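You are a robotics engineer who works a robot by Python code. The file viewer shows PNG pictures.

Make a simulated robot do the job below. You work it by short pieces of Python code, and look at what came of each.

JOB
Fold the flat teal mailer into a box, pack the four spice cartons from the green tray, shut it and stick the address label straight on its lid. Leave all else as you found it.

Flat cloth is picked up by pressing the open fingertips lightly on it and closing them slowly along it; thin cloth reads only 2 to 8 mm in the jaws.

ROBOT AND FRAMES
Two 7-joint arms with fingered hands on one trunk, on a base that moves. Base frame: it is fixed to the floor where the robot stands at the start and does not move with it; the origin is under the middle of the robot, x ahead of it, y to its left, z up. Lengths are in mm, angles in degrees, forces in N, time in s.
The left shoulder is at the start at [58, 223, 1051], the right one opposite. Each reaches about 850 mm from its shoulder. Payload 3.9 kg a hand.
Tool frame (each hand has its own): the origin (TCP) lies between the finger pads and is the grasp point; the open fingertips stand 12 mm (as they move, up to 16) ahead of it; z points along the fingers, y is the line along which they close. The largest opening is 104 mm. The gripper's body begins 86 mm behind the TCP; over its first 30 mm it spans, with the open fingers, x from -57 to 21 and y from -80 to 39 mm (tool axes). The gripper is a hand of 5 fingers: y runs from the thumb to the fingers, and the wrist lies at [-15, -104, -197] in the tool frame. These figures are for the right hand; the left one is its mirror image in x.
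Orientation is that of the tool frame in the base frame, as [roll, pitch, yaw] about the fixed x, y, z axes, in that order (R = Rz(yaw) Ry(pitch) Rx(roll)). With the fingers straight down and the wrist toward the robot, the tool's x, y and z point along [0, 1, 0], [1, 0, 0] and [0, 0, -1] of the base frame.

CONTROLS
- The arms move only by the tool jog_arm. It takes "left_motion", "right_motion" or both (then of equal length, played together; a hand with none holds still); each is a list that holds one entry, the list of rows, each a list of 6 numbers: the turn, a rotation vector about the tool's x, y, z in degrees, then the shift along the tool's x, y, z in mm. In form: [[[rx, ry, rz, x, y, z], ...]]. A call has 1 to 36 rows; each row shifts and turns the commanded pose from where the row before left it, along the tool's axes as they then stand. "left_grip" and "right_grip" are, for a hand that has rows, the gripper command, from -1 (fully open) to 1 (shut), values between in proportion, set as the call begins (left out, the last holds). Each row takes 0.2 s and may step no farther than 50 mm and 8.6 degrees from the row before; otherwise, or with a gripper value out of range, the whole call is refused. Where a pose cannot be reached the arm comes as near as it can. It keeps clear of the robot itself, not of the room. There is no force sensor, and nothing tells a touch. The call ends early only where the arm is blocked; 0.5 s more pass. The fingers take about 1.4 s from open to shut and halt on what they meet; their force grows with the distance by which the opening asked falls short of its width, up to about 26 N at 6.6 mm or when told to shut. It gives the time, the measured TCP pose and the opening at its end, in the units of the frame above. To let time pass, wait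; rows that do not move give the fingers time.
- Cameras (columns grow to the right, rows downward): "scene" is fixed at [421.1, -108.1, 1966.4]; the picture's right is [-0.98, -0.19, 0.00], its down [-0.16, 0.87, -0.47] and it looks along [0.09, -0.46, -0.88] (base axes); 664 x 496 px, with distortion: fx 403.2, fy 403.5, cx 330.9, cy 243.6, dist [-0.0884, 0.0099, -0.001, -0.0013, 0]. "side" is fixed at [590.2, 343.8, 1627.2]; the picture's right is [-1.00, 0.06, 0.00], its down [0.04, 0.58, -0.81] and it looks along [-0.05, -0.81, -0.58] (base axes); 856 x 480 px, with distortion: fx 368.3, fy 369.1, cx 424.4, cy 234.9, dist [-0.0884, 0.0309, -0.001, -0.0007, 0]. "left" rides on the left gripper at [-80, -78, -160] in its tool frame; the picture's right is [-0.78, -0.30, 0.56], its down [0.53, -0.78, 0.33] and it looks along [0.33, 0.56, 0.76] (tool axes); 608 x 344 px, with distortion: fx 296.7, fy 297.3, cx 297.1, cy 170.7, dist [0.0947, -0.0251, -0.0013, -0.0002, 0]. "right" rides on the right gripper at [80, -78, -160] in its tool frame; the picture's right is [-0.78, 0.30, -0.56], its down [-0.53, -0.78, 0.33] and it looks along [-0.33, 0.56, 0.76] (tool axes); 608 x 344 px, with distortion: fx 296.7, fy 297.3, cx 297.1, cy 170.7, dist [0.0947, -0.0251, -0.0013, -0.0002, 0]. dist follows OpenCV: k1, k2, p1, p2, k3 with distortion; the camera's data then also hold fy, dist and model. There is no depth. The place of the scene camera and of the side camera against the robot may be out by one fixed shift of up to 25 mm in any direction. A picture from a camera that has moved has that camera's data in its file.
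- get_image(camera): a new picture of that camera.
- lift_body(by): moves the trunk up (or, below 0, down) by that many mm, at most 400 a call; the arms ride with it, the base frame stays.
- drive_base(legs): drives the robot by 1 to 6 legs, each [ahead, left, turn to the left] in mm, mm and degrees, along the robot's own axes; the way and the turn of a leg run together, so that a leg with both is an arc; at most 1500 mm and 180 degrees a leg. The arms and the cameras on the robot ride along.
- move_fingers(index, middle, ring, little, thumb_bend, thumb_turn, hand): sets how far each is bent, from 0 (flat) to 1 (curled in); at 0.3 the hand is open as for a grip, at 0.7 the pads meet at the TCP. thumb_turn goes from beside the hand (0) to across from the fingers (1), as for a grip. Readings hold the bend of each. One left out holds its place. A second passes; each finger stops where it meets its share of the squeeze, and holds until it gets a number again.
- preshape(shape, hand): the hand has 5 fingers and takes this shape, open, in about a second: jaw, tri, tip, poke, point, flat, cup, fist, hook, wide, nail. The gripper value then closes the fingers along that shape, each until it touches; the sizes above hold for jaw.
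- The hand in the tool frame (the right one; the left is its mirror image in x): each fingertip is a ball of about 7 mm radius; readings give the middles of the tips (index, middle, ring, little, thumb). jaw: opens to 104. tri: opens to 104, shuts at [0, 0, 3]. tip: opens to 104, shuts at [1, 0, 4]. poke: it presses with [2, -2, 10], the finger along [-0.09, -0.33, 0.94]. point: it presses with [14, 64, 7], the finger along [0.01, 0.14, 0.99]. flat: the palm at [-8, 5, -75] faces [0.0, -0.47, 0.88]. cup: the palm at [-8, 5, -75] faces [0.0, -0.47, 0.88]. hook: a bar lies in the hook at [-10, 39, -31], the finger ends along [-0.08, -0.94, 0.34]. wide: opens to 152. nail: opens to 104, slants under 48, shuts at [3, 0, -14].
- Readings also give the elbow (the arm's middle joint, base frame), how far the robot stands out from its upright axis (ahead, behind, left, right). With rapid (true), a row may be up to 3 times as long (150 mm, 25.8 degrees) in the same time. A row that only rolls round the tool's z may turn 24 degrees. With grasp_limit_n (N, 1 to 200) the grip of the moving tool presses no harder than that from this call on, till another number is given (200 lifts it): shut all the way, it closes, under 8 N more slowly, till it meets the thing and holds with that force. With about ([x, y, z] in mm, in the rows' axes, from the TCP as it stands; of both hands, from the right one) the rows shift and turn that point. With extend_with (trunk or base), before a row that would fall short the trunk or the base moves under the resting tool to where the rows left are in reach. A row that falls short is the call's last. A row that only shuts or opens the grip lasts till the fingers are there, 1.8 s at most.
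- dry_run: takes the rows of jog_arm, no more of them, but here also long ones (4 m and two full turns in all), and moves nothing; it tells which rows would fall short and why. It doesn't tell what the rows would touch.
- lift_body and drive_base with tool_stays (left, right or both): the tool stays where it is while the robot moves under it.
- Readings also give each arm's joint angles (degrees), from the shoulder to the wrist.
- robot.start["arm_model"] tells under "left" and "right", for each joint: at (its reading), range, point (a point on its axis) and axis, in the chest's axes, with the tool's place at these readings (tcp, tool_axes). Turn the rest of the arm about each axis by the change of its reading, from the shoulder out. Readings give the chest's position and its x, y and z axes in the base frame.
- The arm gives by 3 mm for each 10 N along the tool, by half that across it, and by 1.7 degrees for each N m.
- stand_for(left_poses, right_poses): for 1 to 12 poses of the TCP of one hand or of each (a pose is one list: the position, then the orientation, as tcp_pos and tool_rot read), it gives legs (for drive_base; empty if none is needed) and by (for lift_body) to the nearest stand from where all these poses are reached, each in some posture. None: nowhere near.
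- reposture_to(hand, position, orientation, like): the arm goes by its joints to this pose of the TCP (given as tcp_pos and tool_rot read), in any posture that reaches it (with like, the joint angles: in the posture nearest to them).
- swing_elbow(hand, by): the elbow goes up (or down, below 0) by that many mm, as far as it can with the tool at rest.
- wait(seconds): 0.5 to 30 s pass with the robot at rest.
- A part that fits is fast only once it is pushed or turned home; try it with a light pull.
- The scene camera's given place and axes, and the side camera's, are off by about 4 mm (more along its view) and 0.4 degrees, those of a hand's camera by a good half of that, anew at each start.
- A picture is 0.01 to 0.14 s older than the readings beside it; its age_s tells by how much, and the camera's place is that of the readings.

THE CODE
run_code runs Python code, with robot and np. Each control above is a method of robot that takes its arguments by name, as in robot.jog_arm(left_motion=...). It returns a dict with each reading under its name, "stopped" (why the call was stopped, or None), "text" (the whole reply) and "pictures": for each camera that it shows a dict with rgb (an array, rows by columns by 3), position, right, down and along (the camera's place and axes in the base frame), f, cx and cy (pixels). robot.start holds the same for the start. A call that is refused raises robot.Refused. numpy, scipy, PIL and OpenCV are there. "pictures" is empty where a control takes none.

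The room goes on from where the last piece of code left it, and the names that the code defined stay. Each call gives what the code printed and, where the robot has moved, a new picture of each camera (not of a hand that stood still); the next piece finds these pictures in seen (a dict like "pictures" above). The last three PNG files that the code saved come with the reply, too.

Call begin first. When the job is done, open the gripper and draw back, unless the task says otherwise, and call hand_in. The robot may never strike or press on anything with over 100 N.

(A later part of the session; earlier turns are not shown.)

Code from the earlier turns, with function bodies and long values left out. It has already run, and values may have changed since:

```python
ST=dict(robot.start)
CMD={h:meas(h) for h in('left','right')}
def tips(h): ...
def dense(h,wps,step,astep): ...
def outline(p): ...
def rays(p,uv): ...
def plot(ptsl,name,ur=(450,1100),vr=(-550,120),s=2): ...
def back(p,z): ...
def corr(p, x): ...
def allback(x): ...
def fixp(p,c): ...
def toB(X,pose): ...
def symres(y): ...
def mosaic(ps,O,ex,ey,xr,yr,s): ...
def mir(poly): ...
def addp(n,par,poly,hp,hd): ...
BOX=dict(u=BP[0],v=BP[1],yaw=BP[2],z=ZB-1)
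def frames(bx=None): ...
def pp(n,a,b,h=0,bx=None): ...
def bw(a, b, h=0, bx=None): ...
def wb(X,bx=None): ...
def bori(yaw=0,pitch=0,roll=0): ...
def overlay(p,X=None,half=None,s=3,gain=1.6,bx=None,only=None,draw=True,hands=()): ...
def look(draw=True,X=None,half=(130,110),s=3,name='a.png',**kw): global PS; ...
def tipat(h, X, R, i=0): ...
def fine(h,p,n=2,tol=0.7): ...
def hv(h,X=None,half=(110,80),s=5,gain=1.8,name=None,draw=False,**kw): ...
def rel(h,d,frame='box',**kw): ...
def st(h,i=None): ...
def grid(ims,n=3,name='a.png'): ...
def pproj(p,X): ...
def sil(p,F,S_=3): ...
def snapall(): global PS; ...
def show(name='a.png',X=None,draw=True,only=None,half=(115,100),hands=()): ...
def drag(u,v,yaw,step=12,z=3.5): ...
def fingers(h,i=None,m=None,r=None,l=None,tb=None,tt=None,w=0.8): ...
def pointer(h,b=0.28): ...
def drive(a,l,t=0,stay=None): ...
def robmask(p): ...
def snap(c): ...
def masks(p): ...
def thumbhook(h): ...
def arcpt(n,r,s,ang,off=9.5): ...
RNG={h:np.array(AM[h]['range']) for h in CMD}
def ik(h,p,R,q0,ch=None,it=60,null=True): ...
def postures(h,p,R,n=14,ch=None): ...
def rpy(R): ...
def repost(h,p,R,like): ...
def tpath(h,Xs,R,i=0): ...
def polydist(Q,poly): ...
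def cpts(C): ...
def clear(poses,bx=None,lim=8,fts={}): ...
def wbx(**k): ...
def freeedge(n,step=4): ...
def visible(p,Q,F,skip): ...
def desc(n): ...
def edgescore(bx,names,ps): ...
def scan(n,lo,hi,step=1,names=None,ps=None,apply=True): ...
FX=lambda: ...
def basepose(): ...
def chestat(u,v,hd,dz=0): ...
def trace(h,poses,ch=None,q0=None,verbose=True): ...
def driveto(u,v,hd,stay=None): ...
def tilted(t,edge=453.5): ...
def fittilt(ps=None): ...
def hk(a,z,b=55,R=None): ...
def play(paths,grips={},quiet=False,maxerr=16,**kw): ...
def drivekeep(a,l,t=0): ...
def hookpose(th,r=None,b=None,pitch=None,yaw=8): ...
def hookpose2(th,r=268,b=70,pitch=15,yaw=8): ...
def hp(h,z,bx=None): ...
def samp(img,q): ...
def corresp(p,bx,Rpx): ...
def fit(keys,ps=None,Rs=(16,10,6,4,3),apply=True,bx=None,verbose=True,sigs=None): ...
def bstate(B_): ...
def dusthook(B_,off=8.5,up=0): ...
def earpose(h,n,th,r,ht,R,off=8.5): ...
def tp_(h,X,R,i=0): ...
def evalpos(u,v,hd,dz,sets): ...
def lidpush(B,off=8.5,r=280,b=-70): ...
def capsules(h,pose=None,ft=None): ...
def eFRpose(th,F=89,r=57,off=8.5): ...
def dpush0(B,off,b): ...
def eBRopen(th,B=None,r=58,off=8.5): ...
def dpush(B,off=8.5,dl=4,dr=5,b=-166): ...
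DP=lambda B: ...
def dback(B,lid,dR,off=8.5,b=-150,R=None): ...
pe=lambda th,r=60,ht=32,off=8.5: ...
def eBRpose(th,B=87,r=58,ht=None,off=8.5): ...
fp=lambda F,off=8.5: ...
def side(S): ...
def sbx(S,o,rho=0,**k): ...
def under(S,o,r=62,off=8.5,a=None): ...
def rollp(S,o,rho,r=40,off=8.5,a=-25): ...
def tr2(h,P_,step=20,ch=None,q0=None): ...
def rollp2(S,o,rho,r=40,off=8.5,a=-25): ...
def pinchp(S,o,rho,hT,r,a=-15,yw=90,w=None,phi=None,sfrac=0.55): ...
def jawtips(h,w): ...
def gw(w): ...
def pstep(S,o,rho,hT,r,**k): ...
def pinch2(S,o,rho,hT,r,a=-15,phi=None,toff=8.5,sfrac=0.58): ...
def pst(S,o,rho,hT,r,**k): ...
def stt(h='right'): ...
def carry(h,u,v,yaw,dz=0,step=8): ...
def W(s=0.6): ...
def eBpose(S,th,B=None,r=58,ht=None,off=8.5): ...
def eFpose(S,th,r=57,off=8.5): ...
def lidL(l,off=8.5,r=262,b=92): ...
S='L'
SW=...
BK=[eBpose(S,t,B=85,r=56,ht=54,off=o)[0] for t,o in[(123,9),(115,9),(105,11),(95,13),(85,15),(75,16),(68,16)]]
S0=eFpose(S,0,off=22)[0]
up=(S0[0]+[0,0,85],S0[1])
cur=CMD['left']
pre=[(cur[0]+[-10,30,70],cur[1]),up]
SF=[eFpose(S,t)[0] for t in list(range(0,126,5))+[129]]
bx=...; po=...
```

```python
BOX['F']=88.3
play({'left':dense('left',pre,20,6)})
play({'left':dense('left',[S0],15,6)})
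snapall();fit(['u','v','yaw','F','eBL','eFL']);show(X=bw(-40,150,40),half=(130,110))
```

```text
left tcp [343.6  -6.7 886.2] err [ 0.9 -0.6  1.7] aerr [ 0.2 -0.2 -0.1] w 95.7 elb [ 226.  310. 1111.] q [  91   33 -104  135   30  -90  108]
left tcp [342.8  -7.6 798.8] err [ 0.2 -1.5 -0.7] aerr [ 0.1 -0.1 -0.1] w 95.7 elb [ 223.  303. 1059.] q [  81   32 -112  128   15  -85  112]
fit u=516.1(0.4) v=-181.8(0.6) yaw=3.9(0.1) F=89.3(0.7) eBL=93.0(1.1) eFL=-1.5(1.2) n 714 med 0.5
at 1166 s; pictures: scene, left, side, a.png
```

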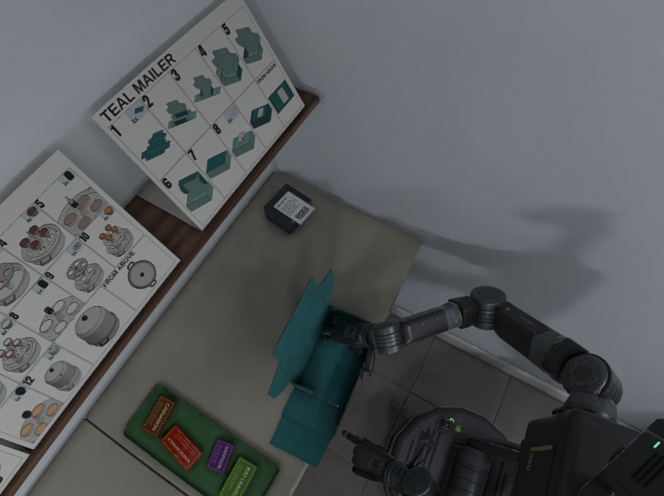

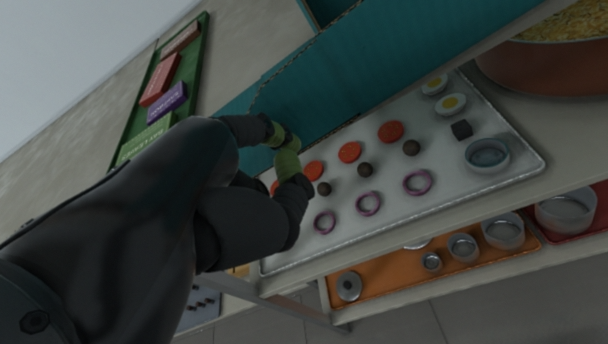

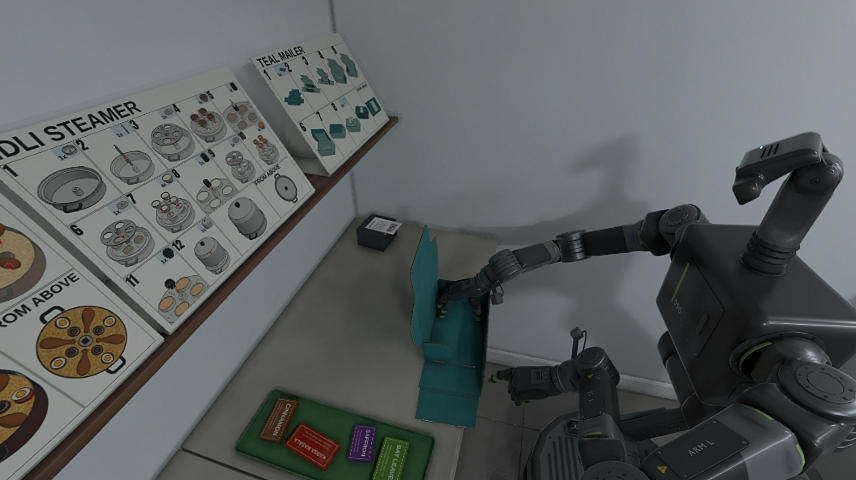

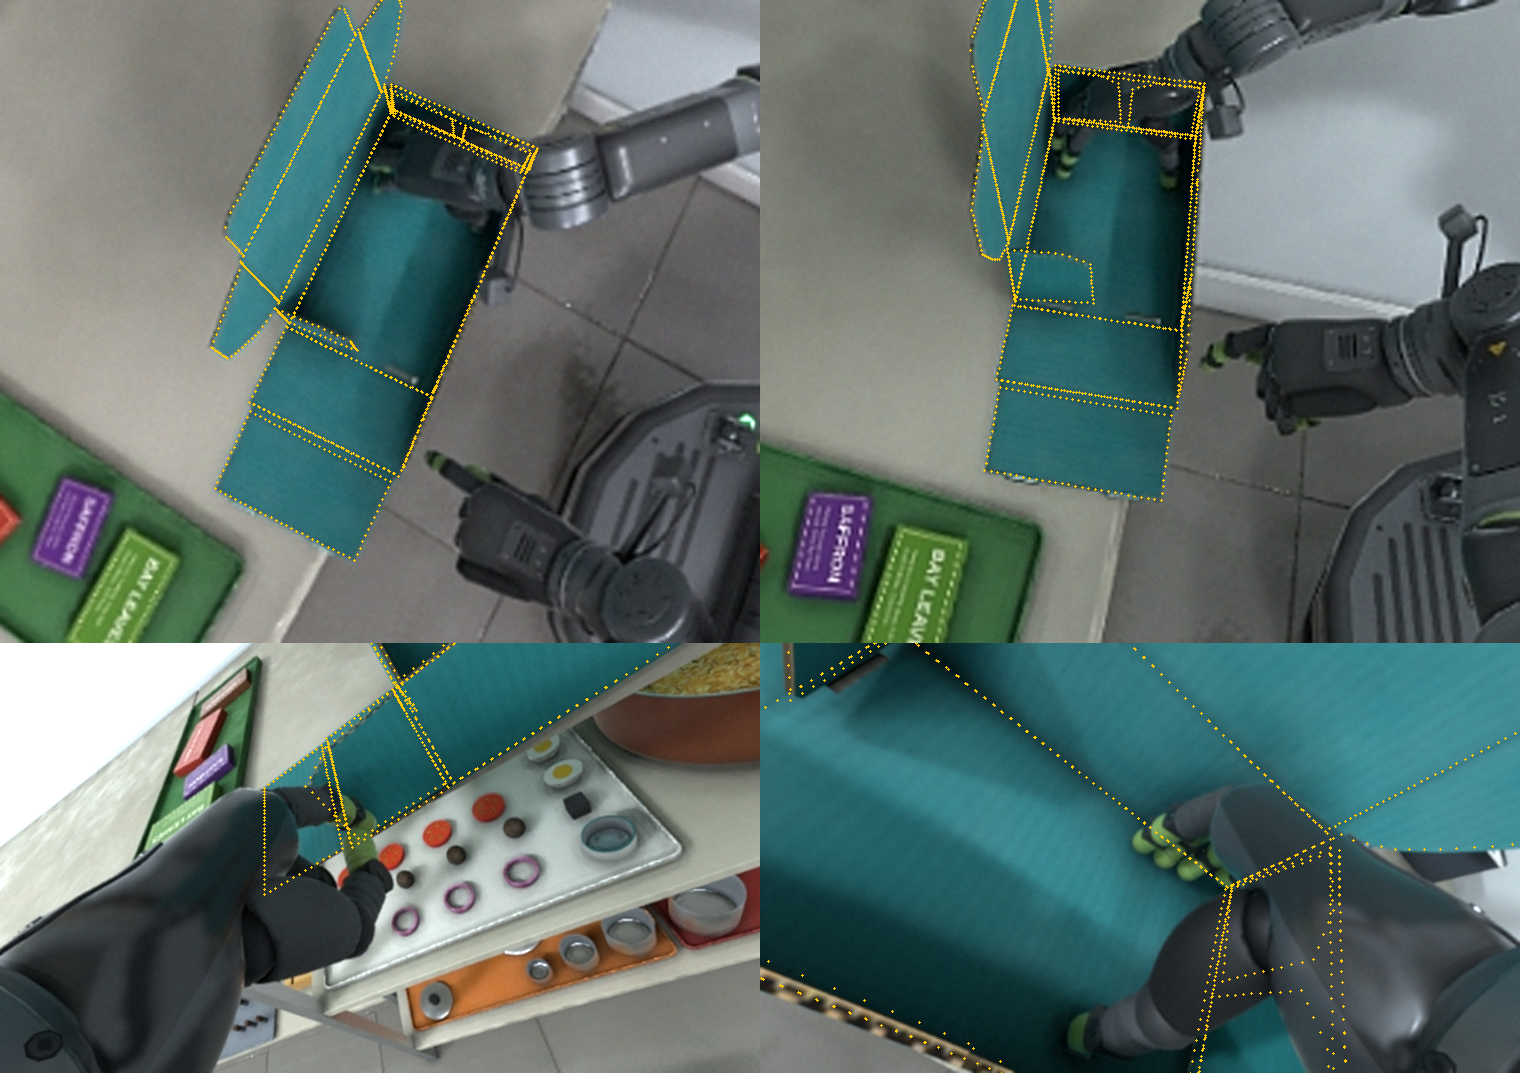

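```python
BOX['eFL']=0;BOX['F']=89
SF=[eFpose(S,0,off=14)[0]]+[eFpose(S,t)[0] for t in list(range(0,121,5))+[124]]
print(tr2('left',SF))
play({'left':SF[:14]});BOX['eFL']=58
snapall();fit(['u','v','yaw','F','eBL','eFL'])
if abs(BOX['eFL']-60)<10 and abs(BOX['yaw']-3.9)<1.5:
    play({'left':SF[14:]});BOX['eFL']=122
    snapall();fit(['u','v','yaw','F','eBL','eFL'])
show(X=bw(-20,130,40),half=(130,110))
```

```text
end [ 66.  27. -66.  82.  84. -65.  16.] minm 17 maxdq 28 err 0 elbv 278..333
left tcp [416.5  -9.5 813.4] err [ 1.3 -2.1  1.2] aerr [ 0.1 -0.3  0.1] w 0.2 elb [ 204.  341. 1108.] q [  90   40 -112  112   37  -40   90]
fit u=516.2(0.4) v=-181.3(0.6) yaw=3.9(0.1) F=88.4(0.8) eBL=92.3(1.0) eFL=62.6(2.6) n 684 med 0.46
left tcp [440.6 -47.1 838.1] err [-0.6 -2.4  1.9] aerr [-0.2 -0.1 -0.2] w 95.8 elb [ 245.  289. 1115.] q [  92   28 -107   82  115  -40   10]
fit u=516.3(0.4) v=-181.7(0.7) yaw=3.9(0.1) F=86.2(0.5) eBL=96.9(2.2) eFL=123.0(3.9) n 598 med 0.54
at 1174 s; pictures: scene, left, side, a.png
```

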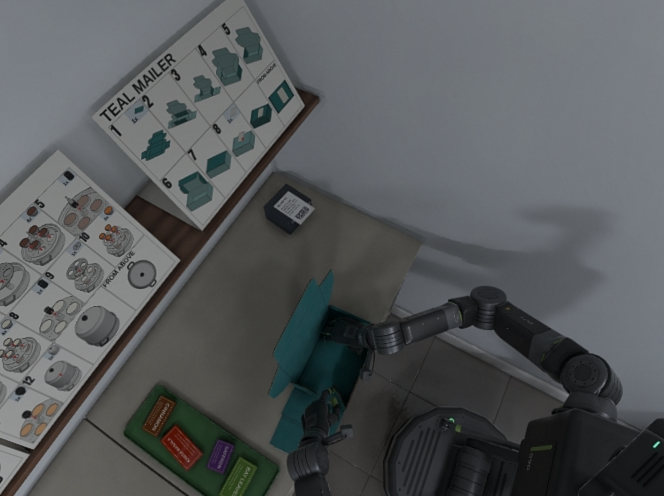

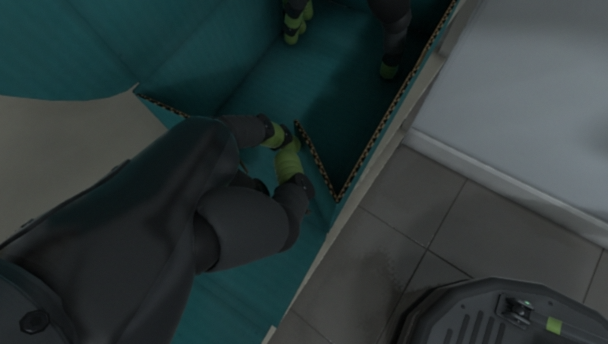

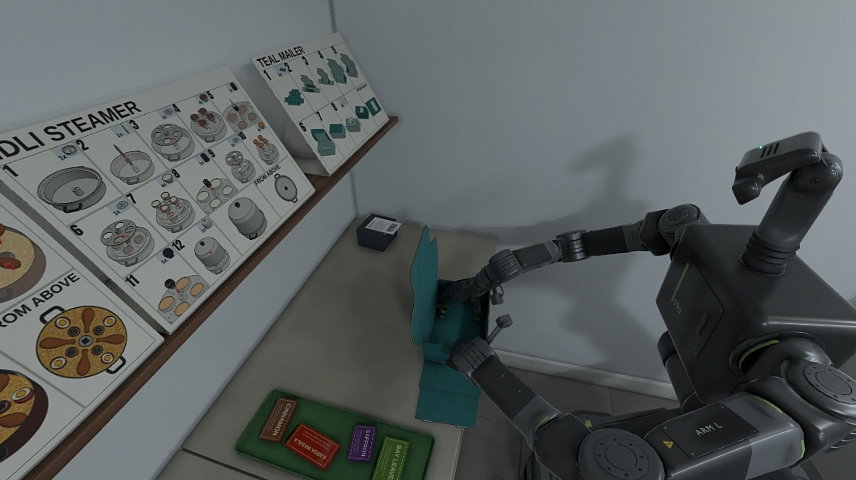

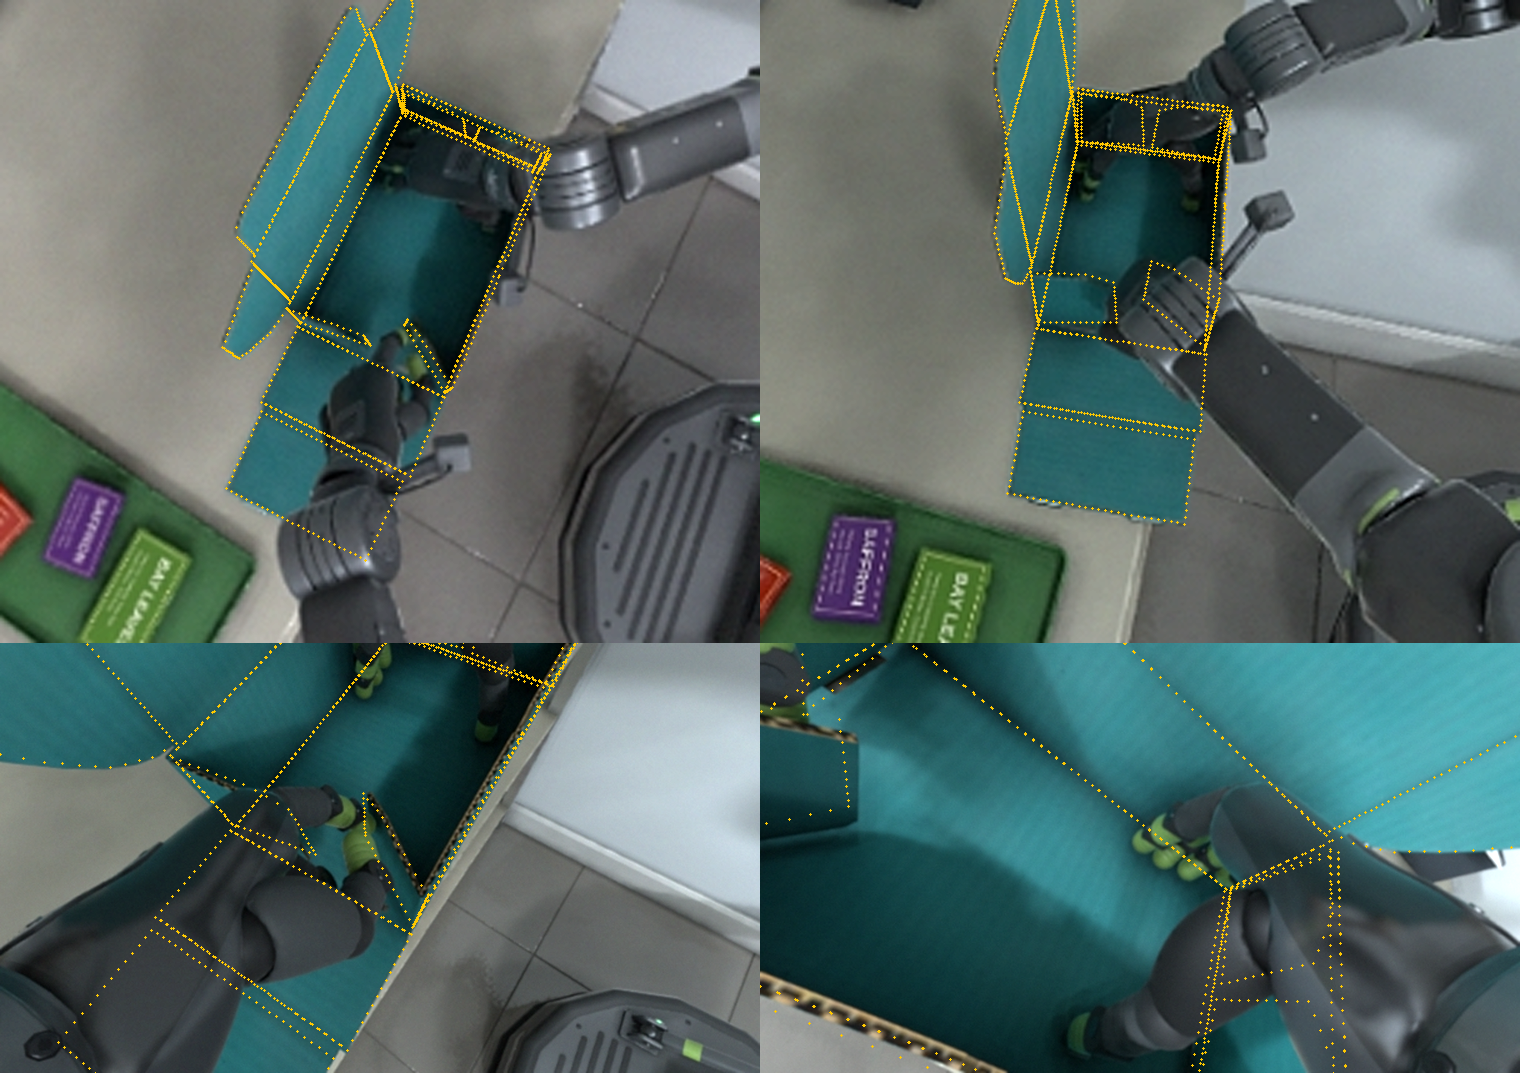

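```python
BOX['F']=88
BK=[eFpose(S,t,off=o)[0] for t,o in[(118,9),(110,10),(102,11),(94,13),(86,15),(78,16),(70,17),(62,17)]]
play({'left':BK});BOX.update(eFL=85,eBL=93)
snapall();fit(['u','v','yaw','F','eBL','eFL']);show(X=bw(-20,130,40),half=(130,110))
```

```text
left tcp [410.6  -3.1 815.4] err [-0.8 -3.   0.6] aerr [-0.4 -0.   0.1] w 0.2 elb [ 198.  345. 1115.] q [  93   41 -115  112   39  -37   90]
fit u=516.2(0.4) v=-181.4(0.6) yaw=3.9(0.1) F=88.5(0.7) eBL=92.3(1.0) eFL=84.3(2.0) n 695 med 0.49
at 1176 s; pictures: scene, left, side, a.png
```

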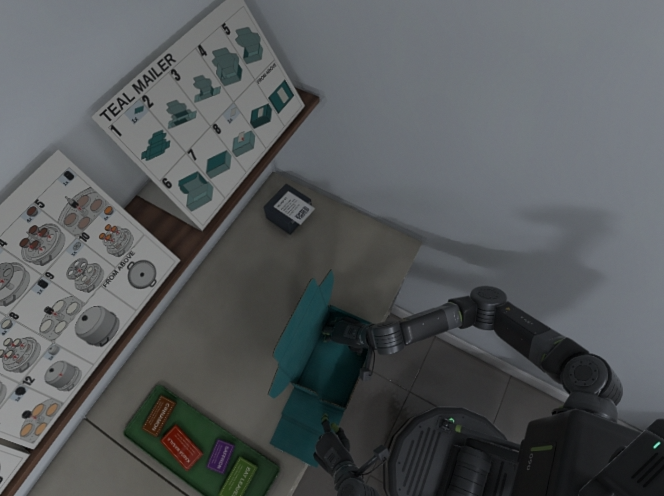

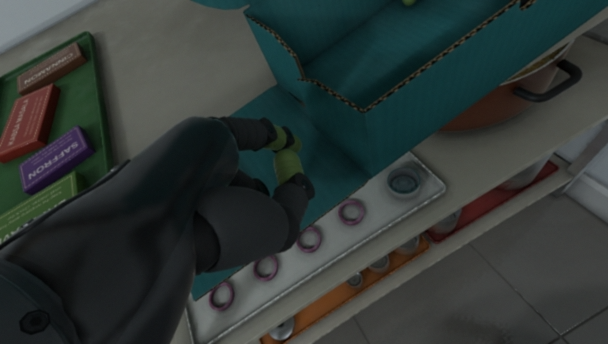

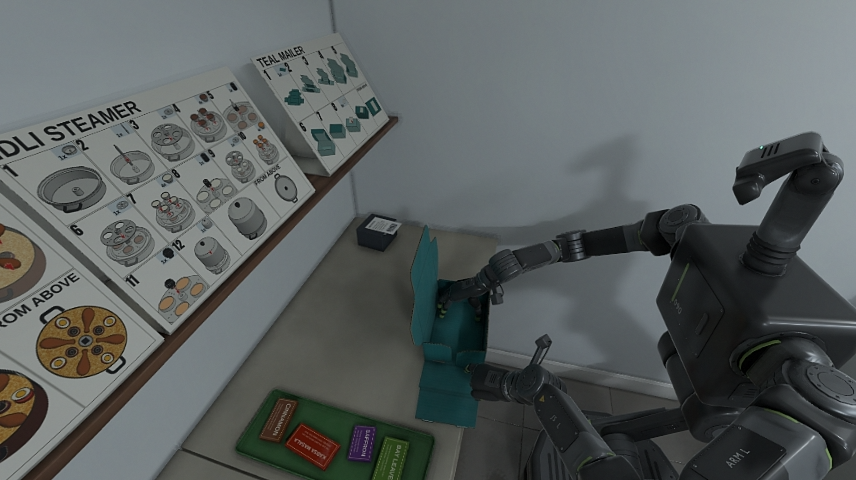

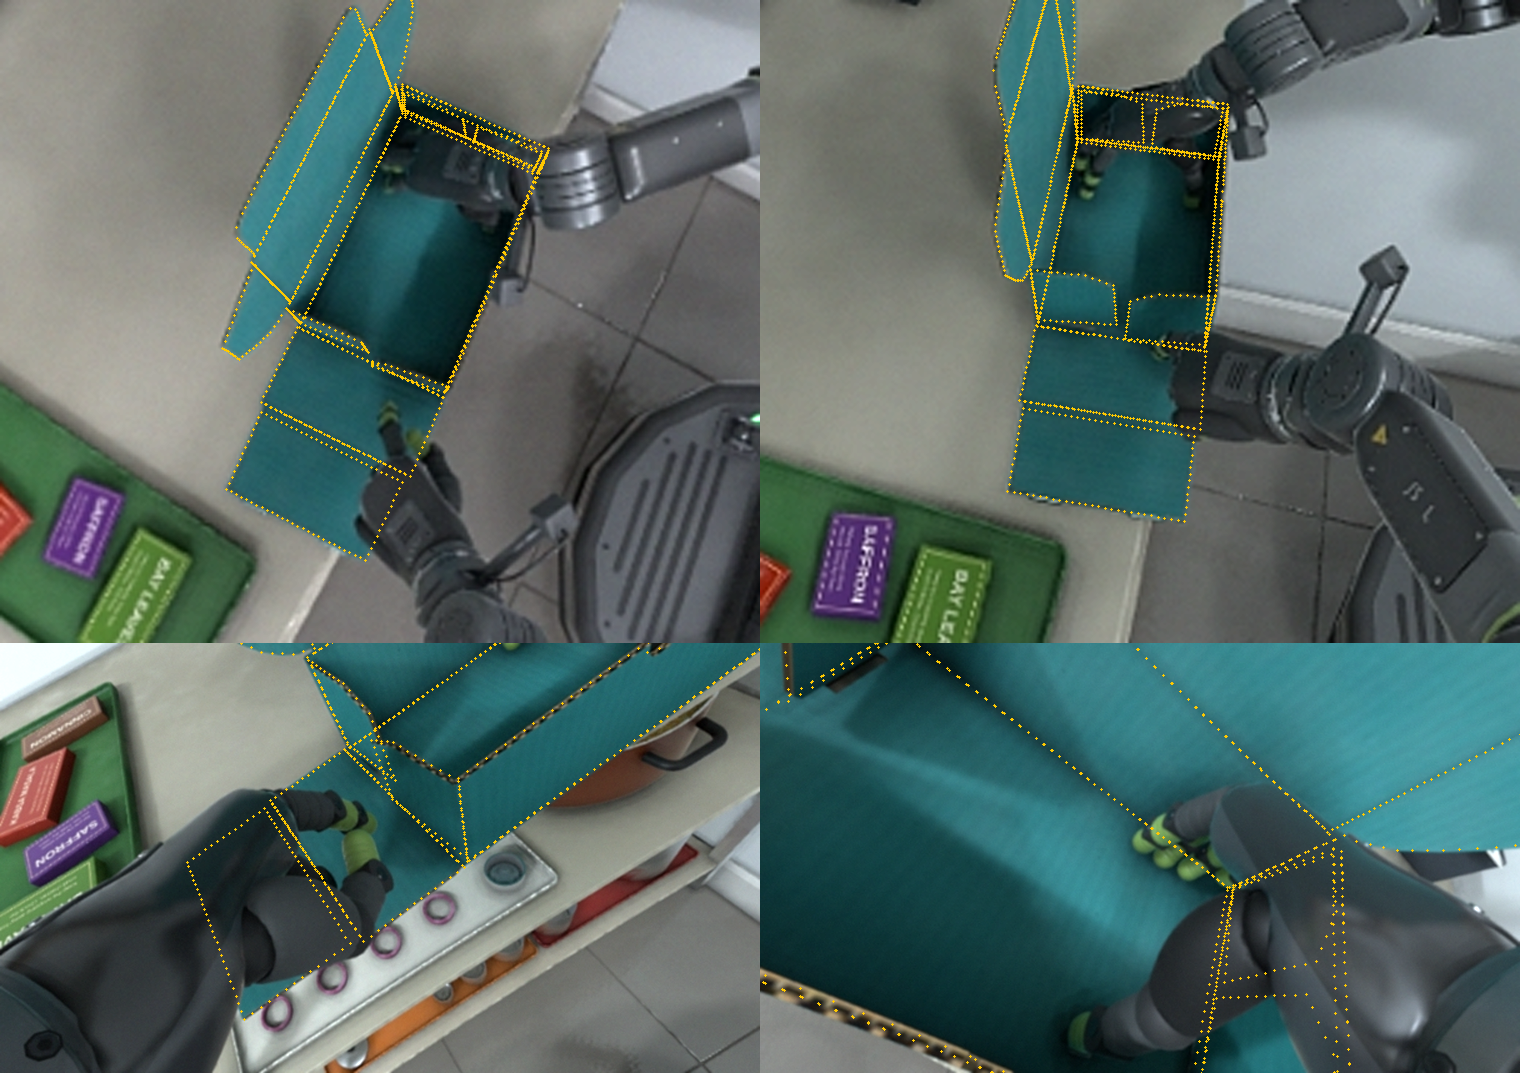

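```python
cur=CMD['left'];print(wb(tips('left')[0]))
U0=under(S,0,62,0,-115)[0];U1=under(S,0,62,20,-110)[0];U2=under(S,0,62,20,-64)[0]
M1=tp_('left',bw(-50,200,60),bori(-15,20,-8));M2=tp_('left',bw(-85,200,50),bori(-8,55,0))
US=[under(S,o)[0] for o in list(range(0,91,5))+[93]]
for nm,P_ in [('M',[M1,M2]),('U0',[M1,M2,U0]),('U2',[M1,M2,U0,U1,U2]),('all',[M1,M2,U0,U1,U2]+US)]:
    print(nm,tr2('left',P_))
for po in dense('left',[M1,M2,U0,U1,U2],30,15): print(wb(po[0]).round(0),clear({'left':po},BOX,10))
for o in (0,10,20,40,60,80,93):
    po,bx=under(S,o);print(o,clear({'left':po},bx,8),clear({'left':po,'right':None},bx,-20))
print(RNG['left'])
```

```text
[-35.8 155.6  36. ]
M end [ -3.  25. -41. 112. -79. -36.  93.] minm 18 maxdq 34 err 0 elbv 250..362
U0 end [  22.   20.  -81.   67. -109.  -85.  139.] minm 18 maxdq 34 err 0 elbv 229..362
U2 end [  28.   14.  -83.   50. -105.  -86.  148.] minm 18 maxdq 34 err 0 elbv 193..362
all end [ 24.  32. -66.  98. -88. -38. 120.] minm 18 maxdq 34 err 0 elbv 193..362
[-98. 207.  33.] 
[-105.  226.   37.] 
[-110.  224.   24.] 
[-114.  221.   11.] 
[-119.  219.   -2.] 
[-119.  212.  -23.] 
[-120.  205.  -44.] 
[-120.  198.  -64.] 
[-115.  198.  -84.] 
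[-92. 198. -84.] 
[-69. 198. -84.] l.f0-table:5
0 l.f0-oL:-1 l.f0-sL:5 l.f0-table:5 HANDS f0-cam:207
10 l.f0-oL:-1 l.f0-sL:4 l.f0-table:5 HANDS f0-cam:199
20 l.f0-oL:-1 l.f0-sL:3 HANDS f0-cam:191
40 l.f0-oL:-1 l.f0-sL:2 l.f0-iL:7 HANDS f0-cam:172
60 l.f0-oL:-1 l.f0-sL:4 HANDS f0-cam:150
80 l.f0-oL:0 l.f0-sL:6 HANDS f0-cam:129
93 l.f0-eFL:-3 l.f0-oL:-1 l.f0-sL:7 HANDS f0-cam:116
[[ -66.  170.]
 [ -23.  147.]
 [-147.  147.]
 [   2.  144.]
 [-164.  164.]
 [-115.  115.]
 [-172.  172.]]
at 1176 s; pictures: none, as the robot has not moved
```

```python
def trq(h,P_,step=20,astep=6,every=1):
    D=dense(h,P_,step,astep);q=np.array(ST[h+'_joint angles'],float)
    for k,(p,R) in enumerate(D):
        q,e,a,el=ik(h,np.array(p,float),R,q,None,it=30)
        if k%every==0 or k==len(D)-1: print(k,q.round(0),round(e),np.round(el))
print(ST['left_joint angles'])
trq('left',[M1,M2,U0,U1,U2],every=2)
```

```text
[92.7, 40.6, -114.8, 112.0, 38.6, -37.3, 89.9]
0 [ 63.  45. -80. 116.  33. -53.  70.] 0 [ 151.  362. 1009.]
2 [ 45.  46. -65. 123.  17. -59.  65.] 0 [103. 361. 955.]
4 [ 30.  44. -56. 126.  -2. -58.  64.] 0 [ 59. 349. 913.]
6 [ 15.  37. -48. 124. -23. -50.  64.] 0 [  5. 317. 870.]
8 [  3.  30. -42. 120. -47. -40.  71.] 0 [-46. 277. 841.]
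10 [ -3.  25. -41. 112. -79. -36.  93.] 0 [-73. 250. 830.]
12 [ 13.  31. -66.  97. -96. -60. 119.] 0 [ -2. 284. 847.]
14 [  21.   25.  -78.   78. -105.  -77.  133.] 0 [ 38. 256. 842.]
16 [  23.   19.  -81.   63. -109.  -86.  141.] 0 [ 54. 221. 833.]
18 [  25.   16.  -82.   56. -107.  -87.  145.] 0 [ 67. 207. 833.]
20 [  28.   14.  -83.   50. -105.  -86.  148.] 0 [ 87. 194. 838.]
at 1176 s; pictures: none, as the robot has not moved
```

```python
play({'left':dense('left',[M1,M2],15,5)})
play({'left':dense('left',[U0],15,5)})
print(wb(tips('left')[0]).round(1))
snapall();fit(['u','v','yaw']);show(X=bw(-60,170,10),half=(150,120))
```

```text
left tcp [382.3  26.  783.7] err [-0.  -3.1 -0. ] aerr [-0.1 -0.1  0.1] w 0.2 elb [151. 321. 957.] q [  56   37 -115  112  -56  -88  116]
left tcp [384.1   8.1 720.8] err [ 1.   0.  -0.2] aerr [ 0.   0.1 -0.1] w 0.2 elb [124. 228. 866.] q [  39   19 -111   68  -85 -102  137]
[-114.   182.9   -1.7]
fit u=516.1(0.4) v=-181.7(0.6) yaw=3.9(0.1) n 641 med 0.5
at 1181 s; pictures: scene, left, side, a.png
```

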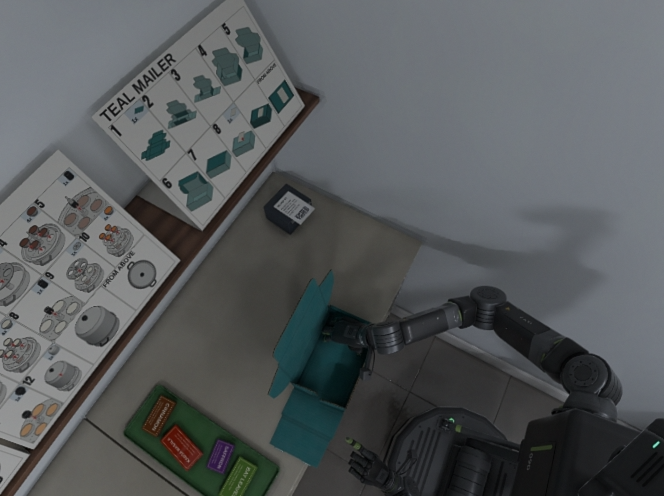

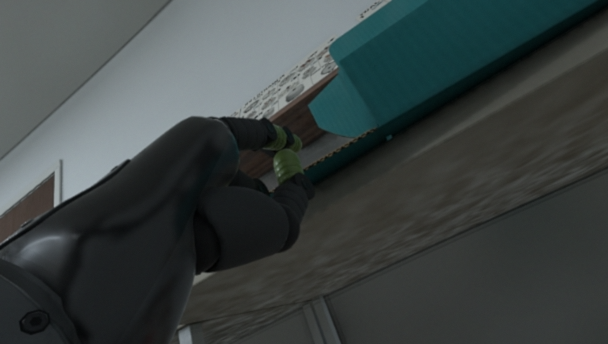

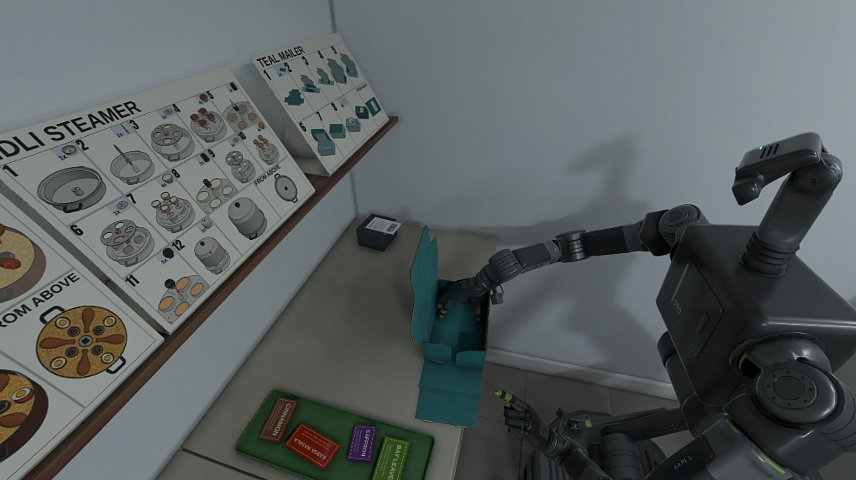

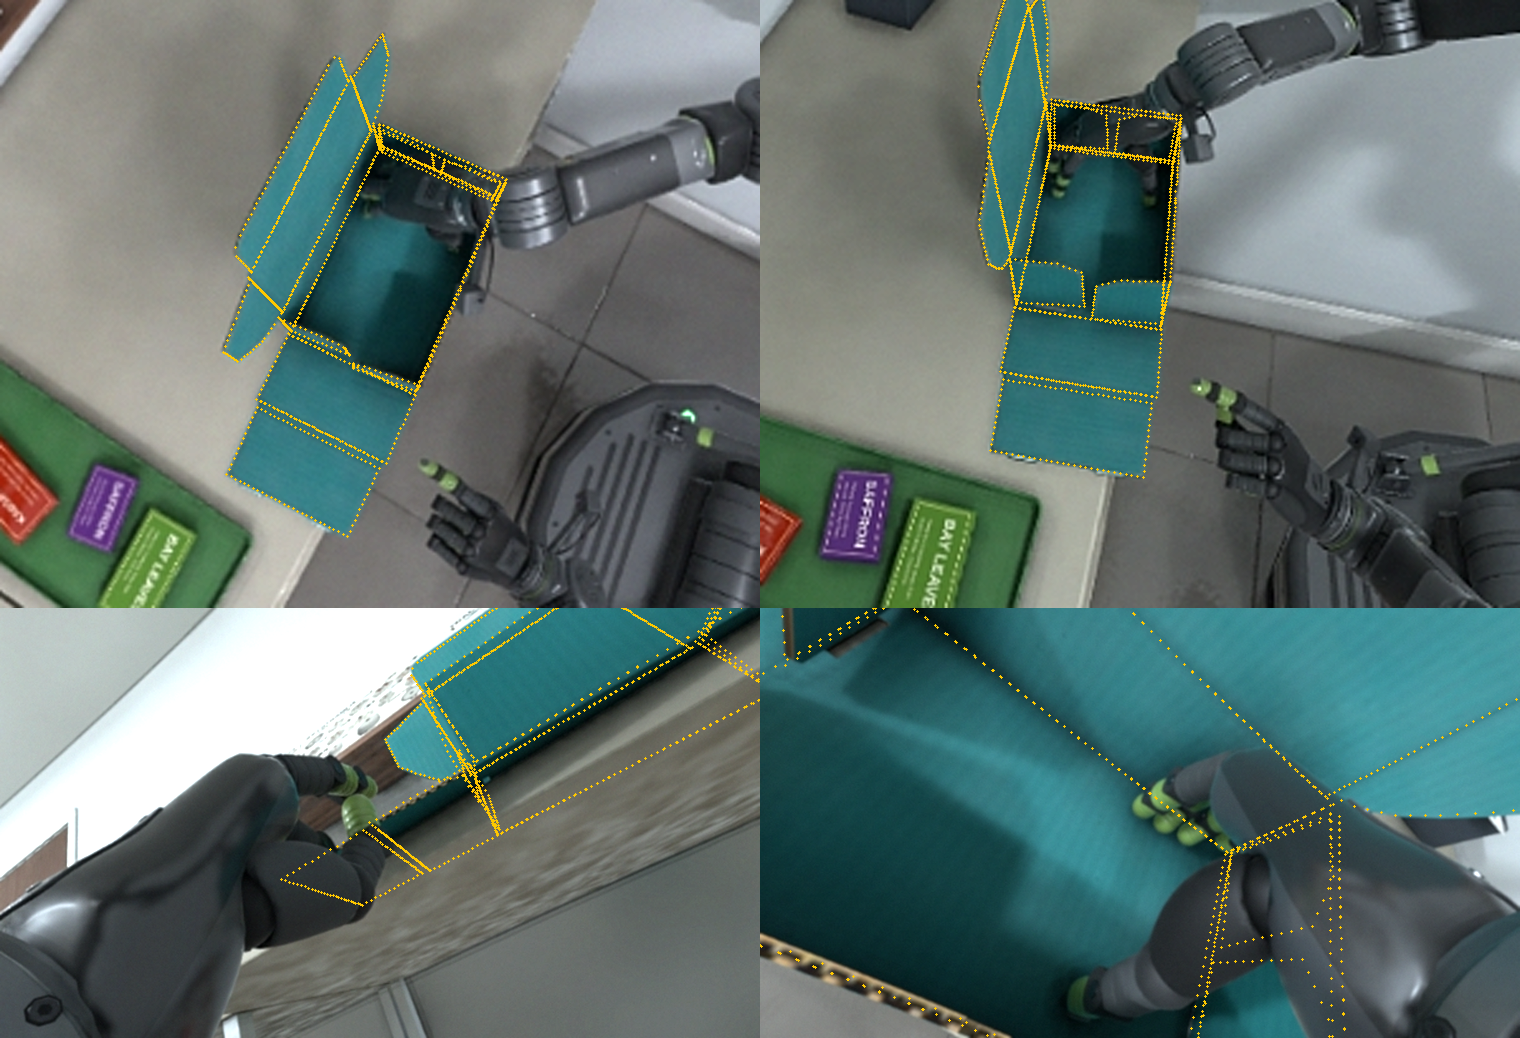

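```python
U1=under(S,0,62,20,-110)[0];U2=under(S,0,62,20,-65)[0]
play({'left':dense('left',[U1,U2],8,5)});print(wb(tips('left')[0]).round(1))
US=[under(S,0,62,13,-65)[0]]+[under(S,o)[0] for o in list(range(0,31,4))]
play({'left':US});BOX.update(oL=28,sL=0,iL=0)
snapall();fit(['u','v','yaw','oL','iL']);show(X=bw(-30,170,20),half=(150,120))
```

```text
left tcp [433.3  10.1 701.5] err [ 0.3 -1.   0.5] aerr [ 0.   0.2 -0.1] w 0.2 elb [132. 196. 863.] q [  39   13 -108   52  -83  -97  147]
[-64.5 181.9 -21. ]
left tcp [443.3   9.7 744.2] err [ 1.1 -0.5  0.6] aerr [-0.1 -0.3  0.3] w 96.0 elb [145. 250. 893.] q [  46   23 -109   72  -82  -89  140]
fit u=516.8(0.4) v=-181.7(0.6) yaw=3.6(0.2) oL=26.8(2.1) iL=6.1(4.4) n 615 med 0.42
at 1185 s; pictures: scene, left, side, a.png
```

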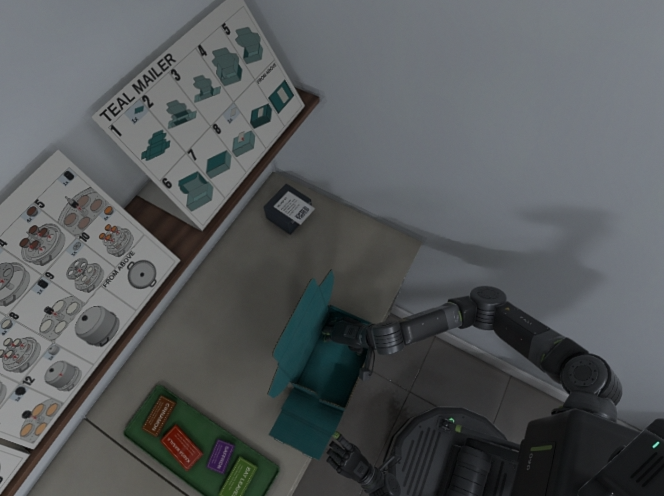

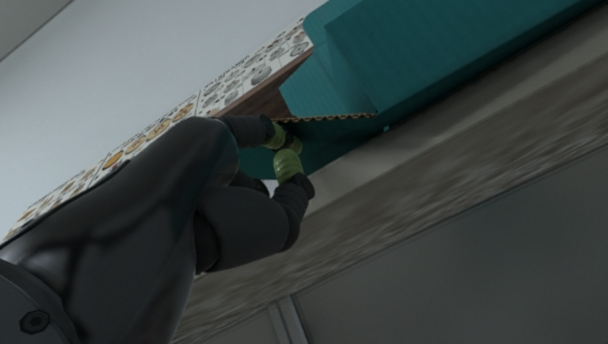

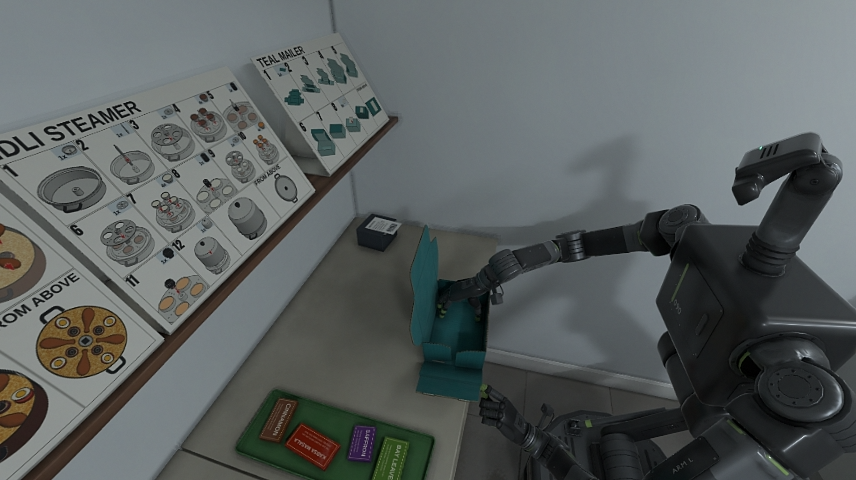

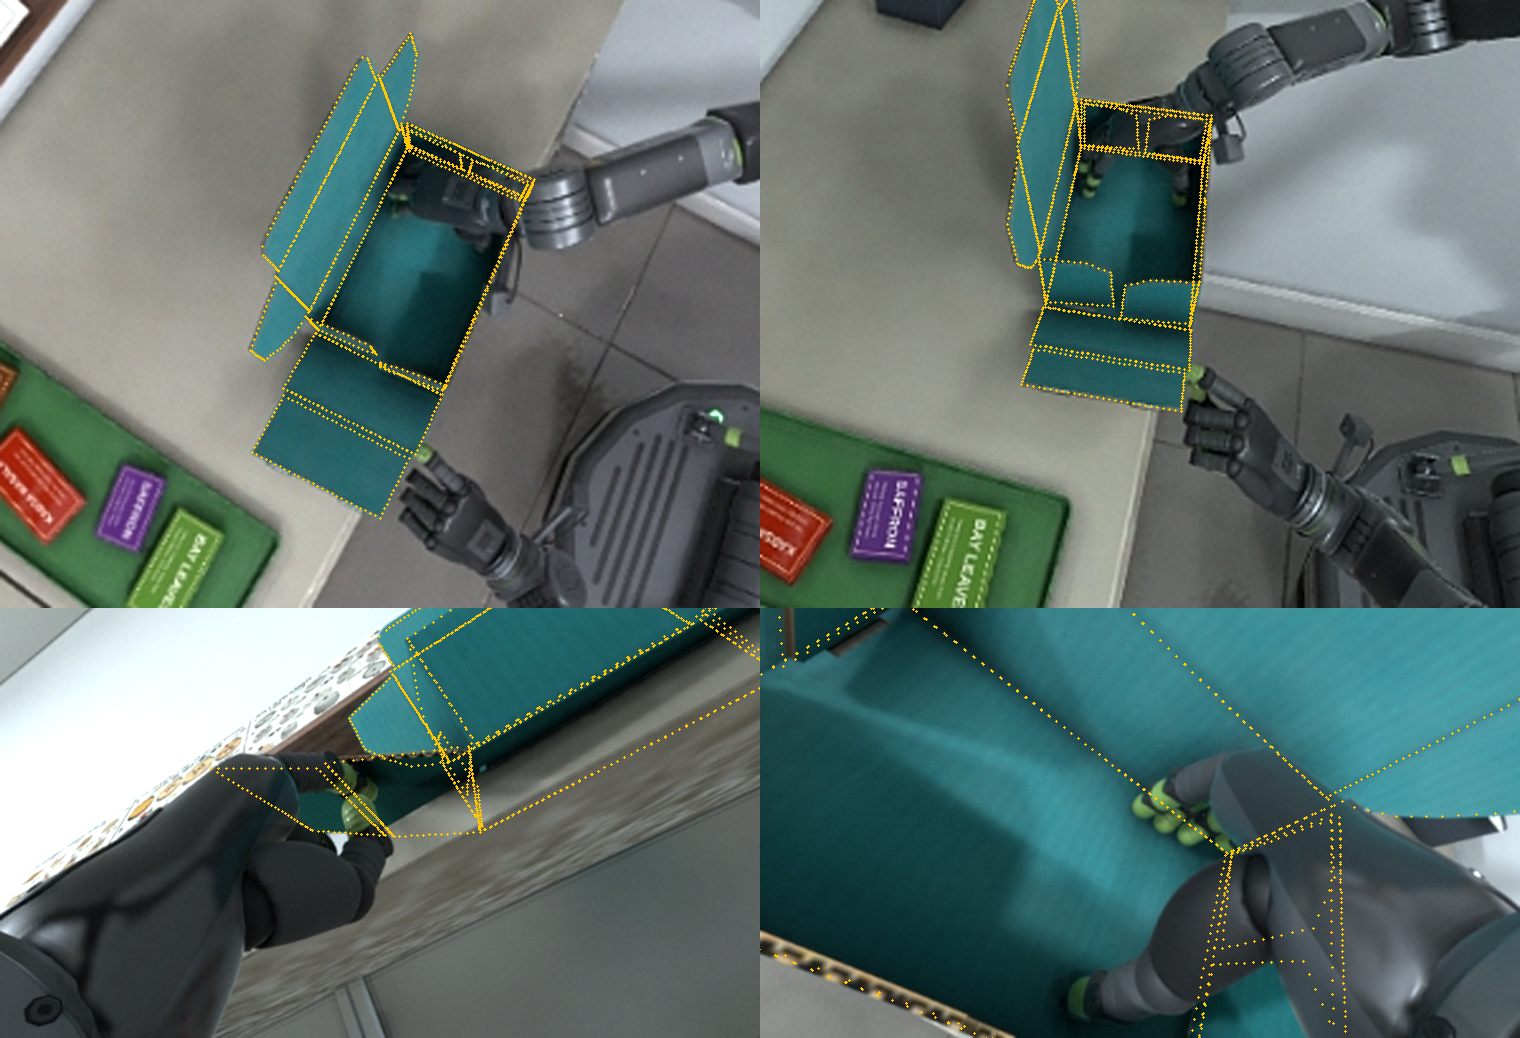

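```python
BOX['iL']=0
US=[under(S,o)[0] for o in list(range(32,89,4))+[91,93]]
play({'left':US});BOX.update(oL=90,sL=0,iL=0,eFL=89)
snapall();fit(['u','v','yaw','oL','iL','B','lid']);show(X=bw(0,130,60),half=(150,120))
```

```text
left tcp [439.  -33.7 794.3] err [1.5 1.3 1. ] aerr [-0.4 -0.2  0.1] w 96.0 elb [168. 307. 958.] q [  58   33 -110   99  -68  -67  129]
fit u=518.5(0.7) v=-182.6(0.6) yaw=3.9(0.2) oL=85.8(0.6) iL=11.2(1.3) B=85.8(1.0) lid=-3.4(1.3) n 661 med 0.47
at 1189 s; pictures: scene, left, side, a.png
```

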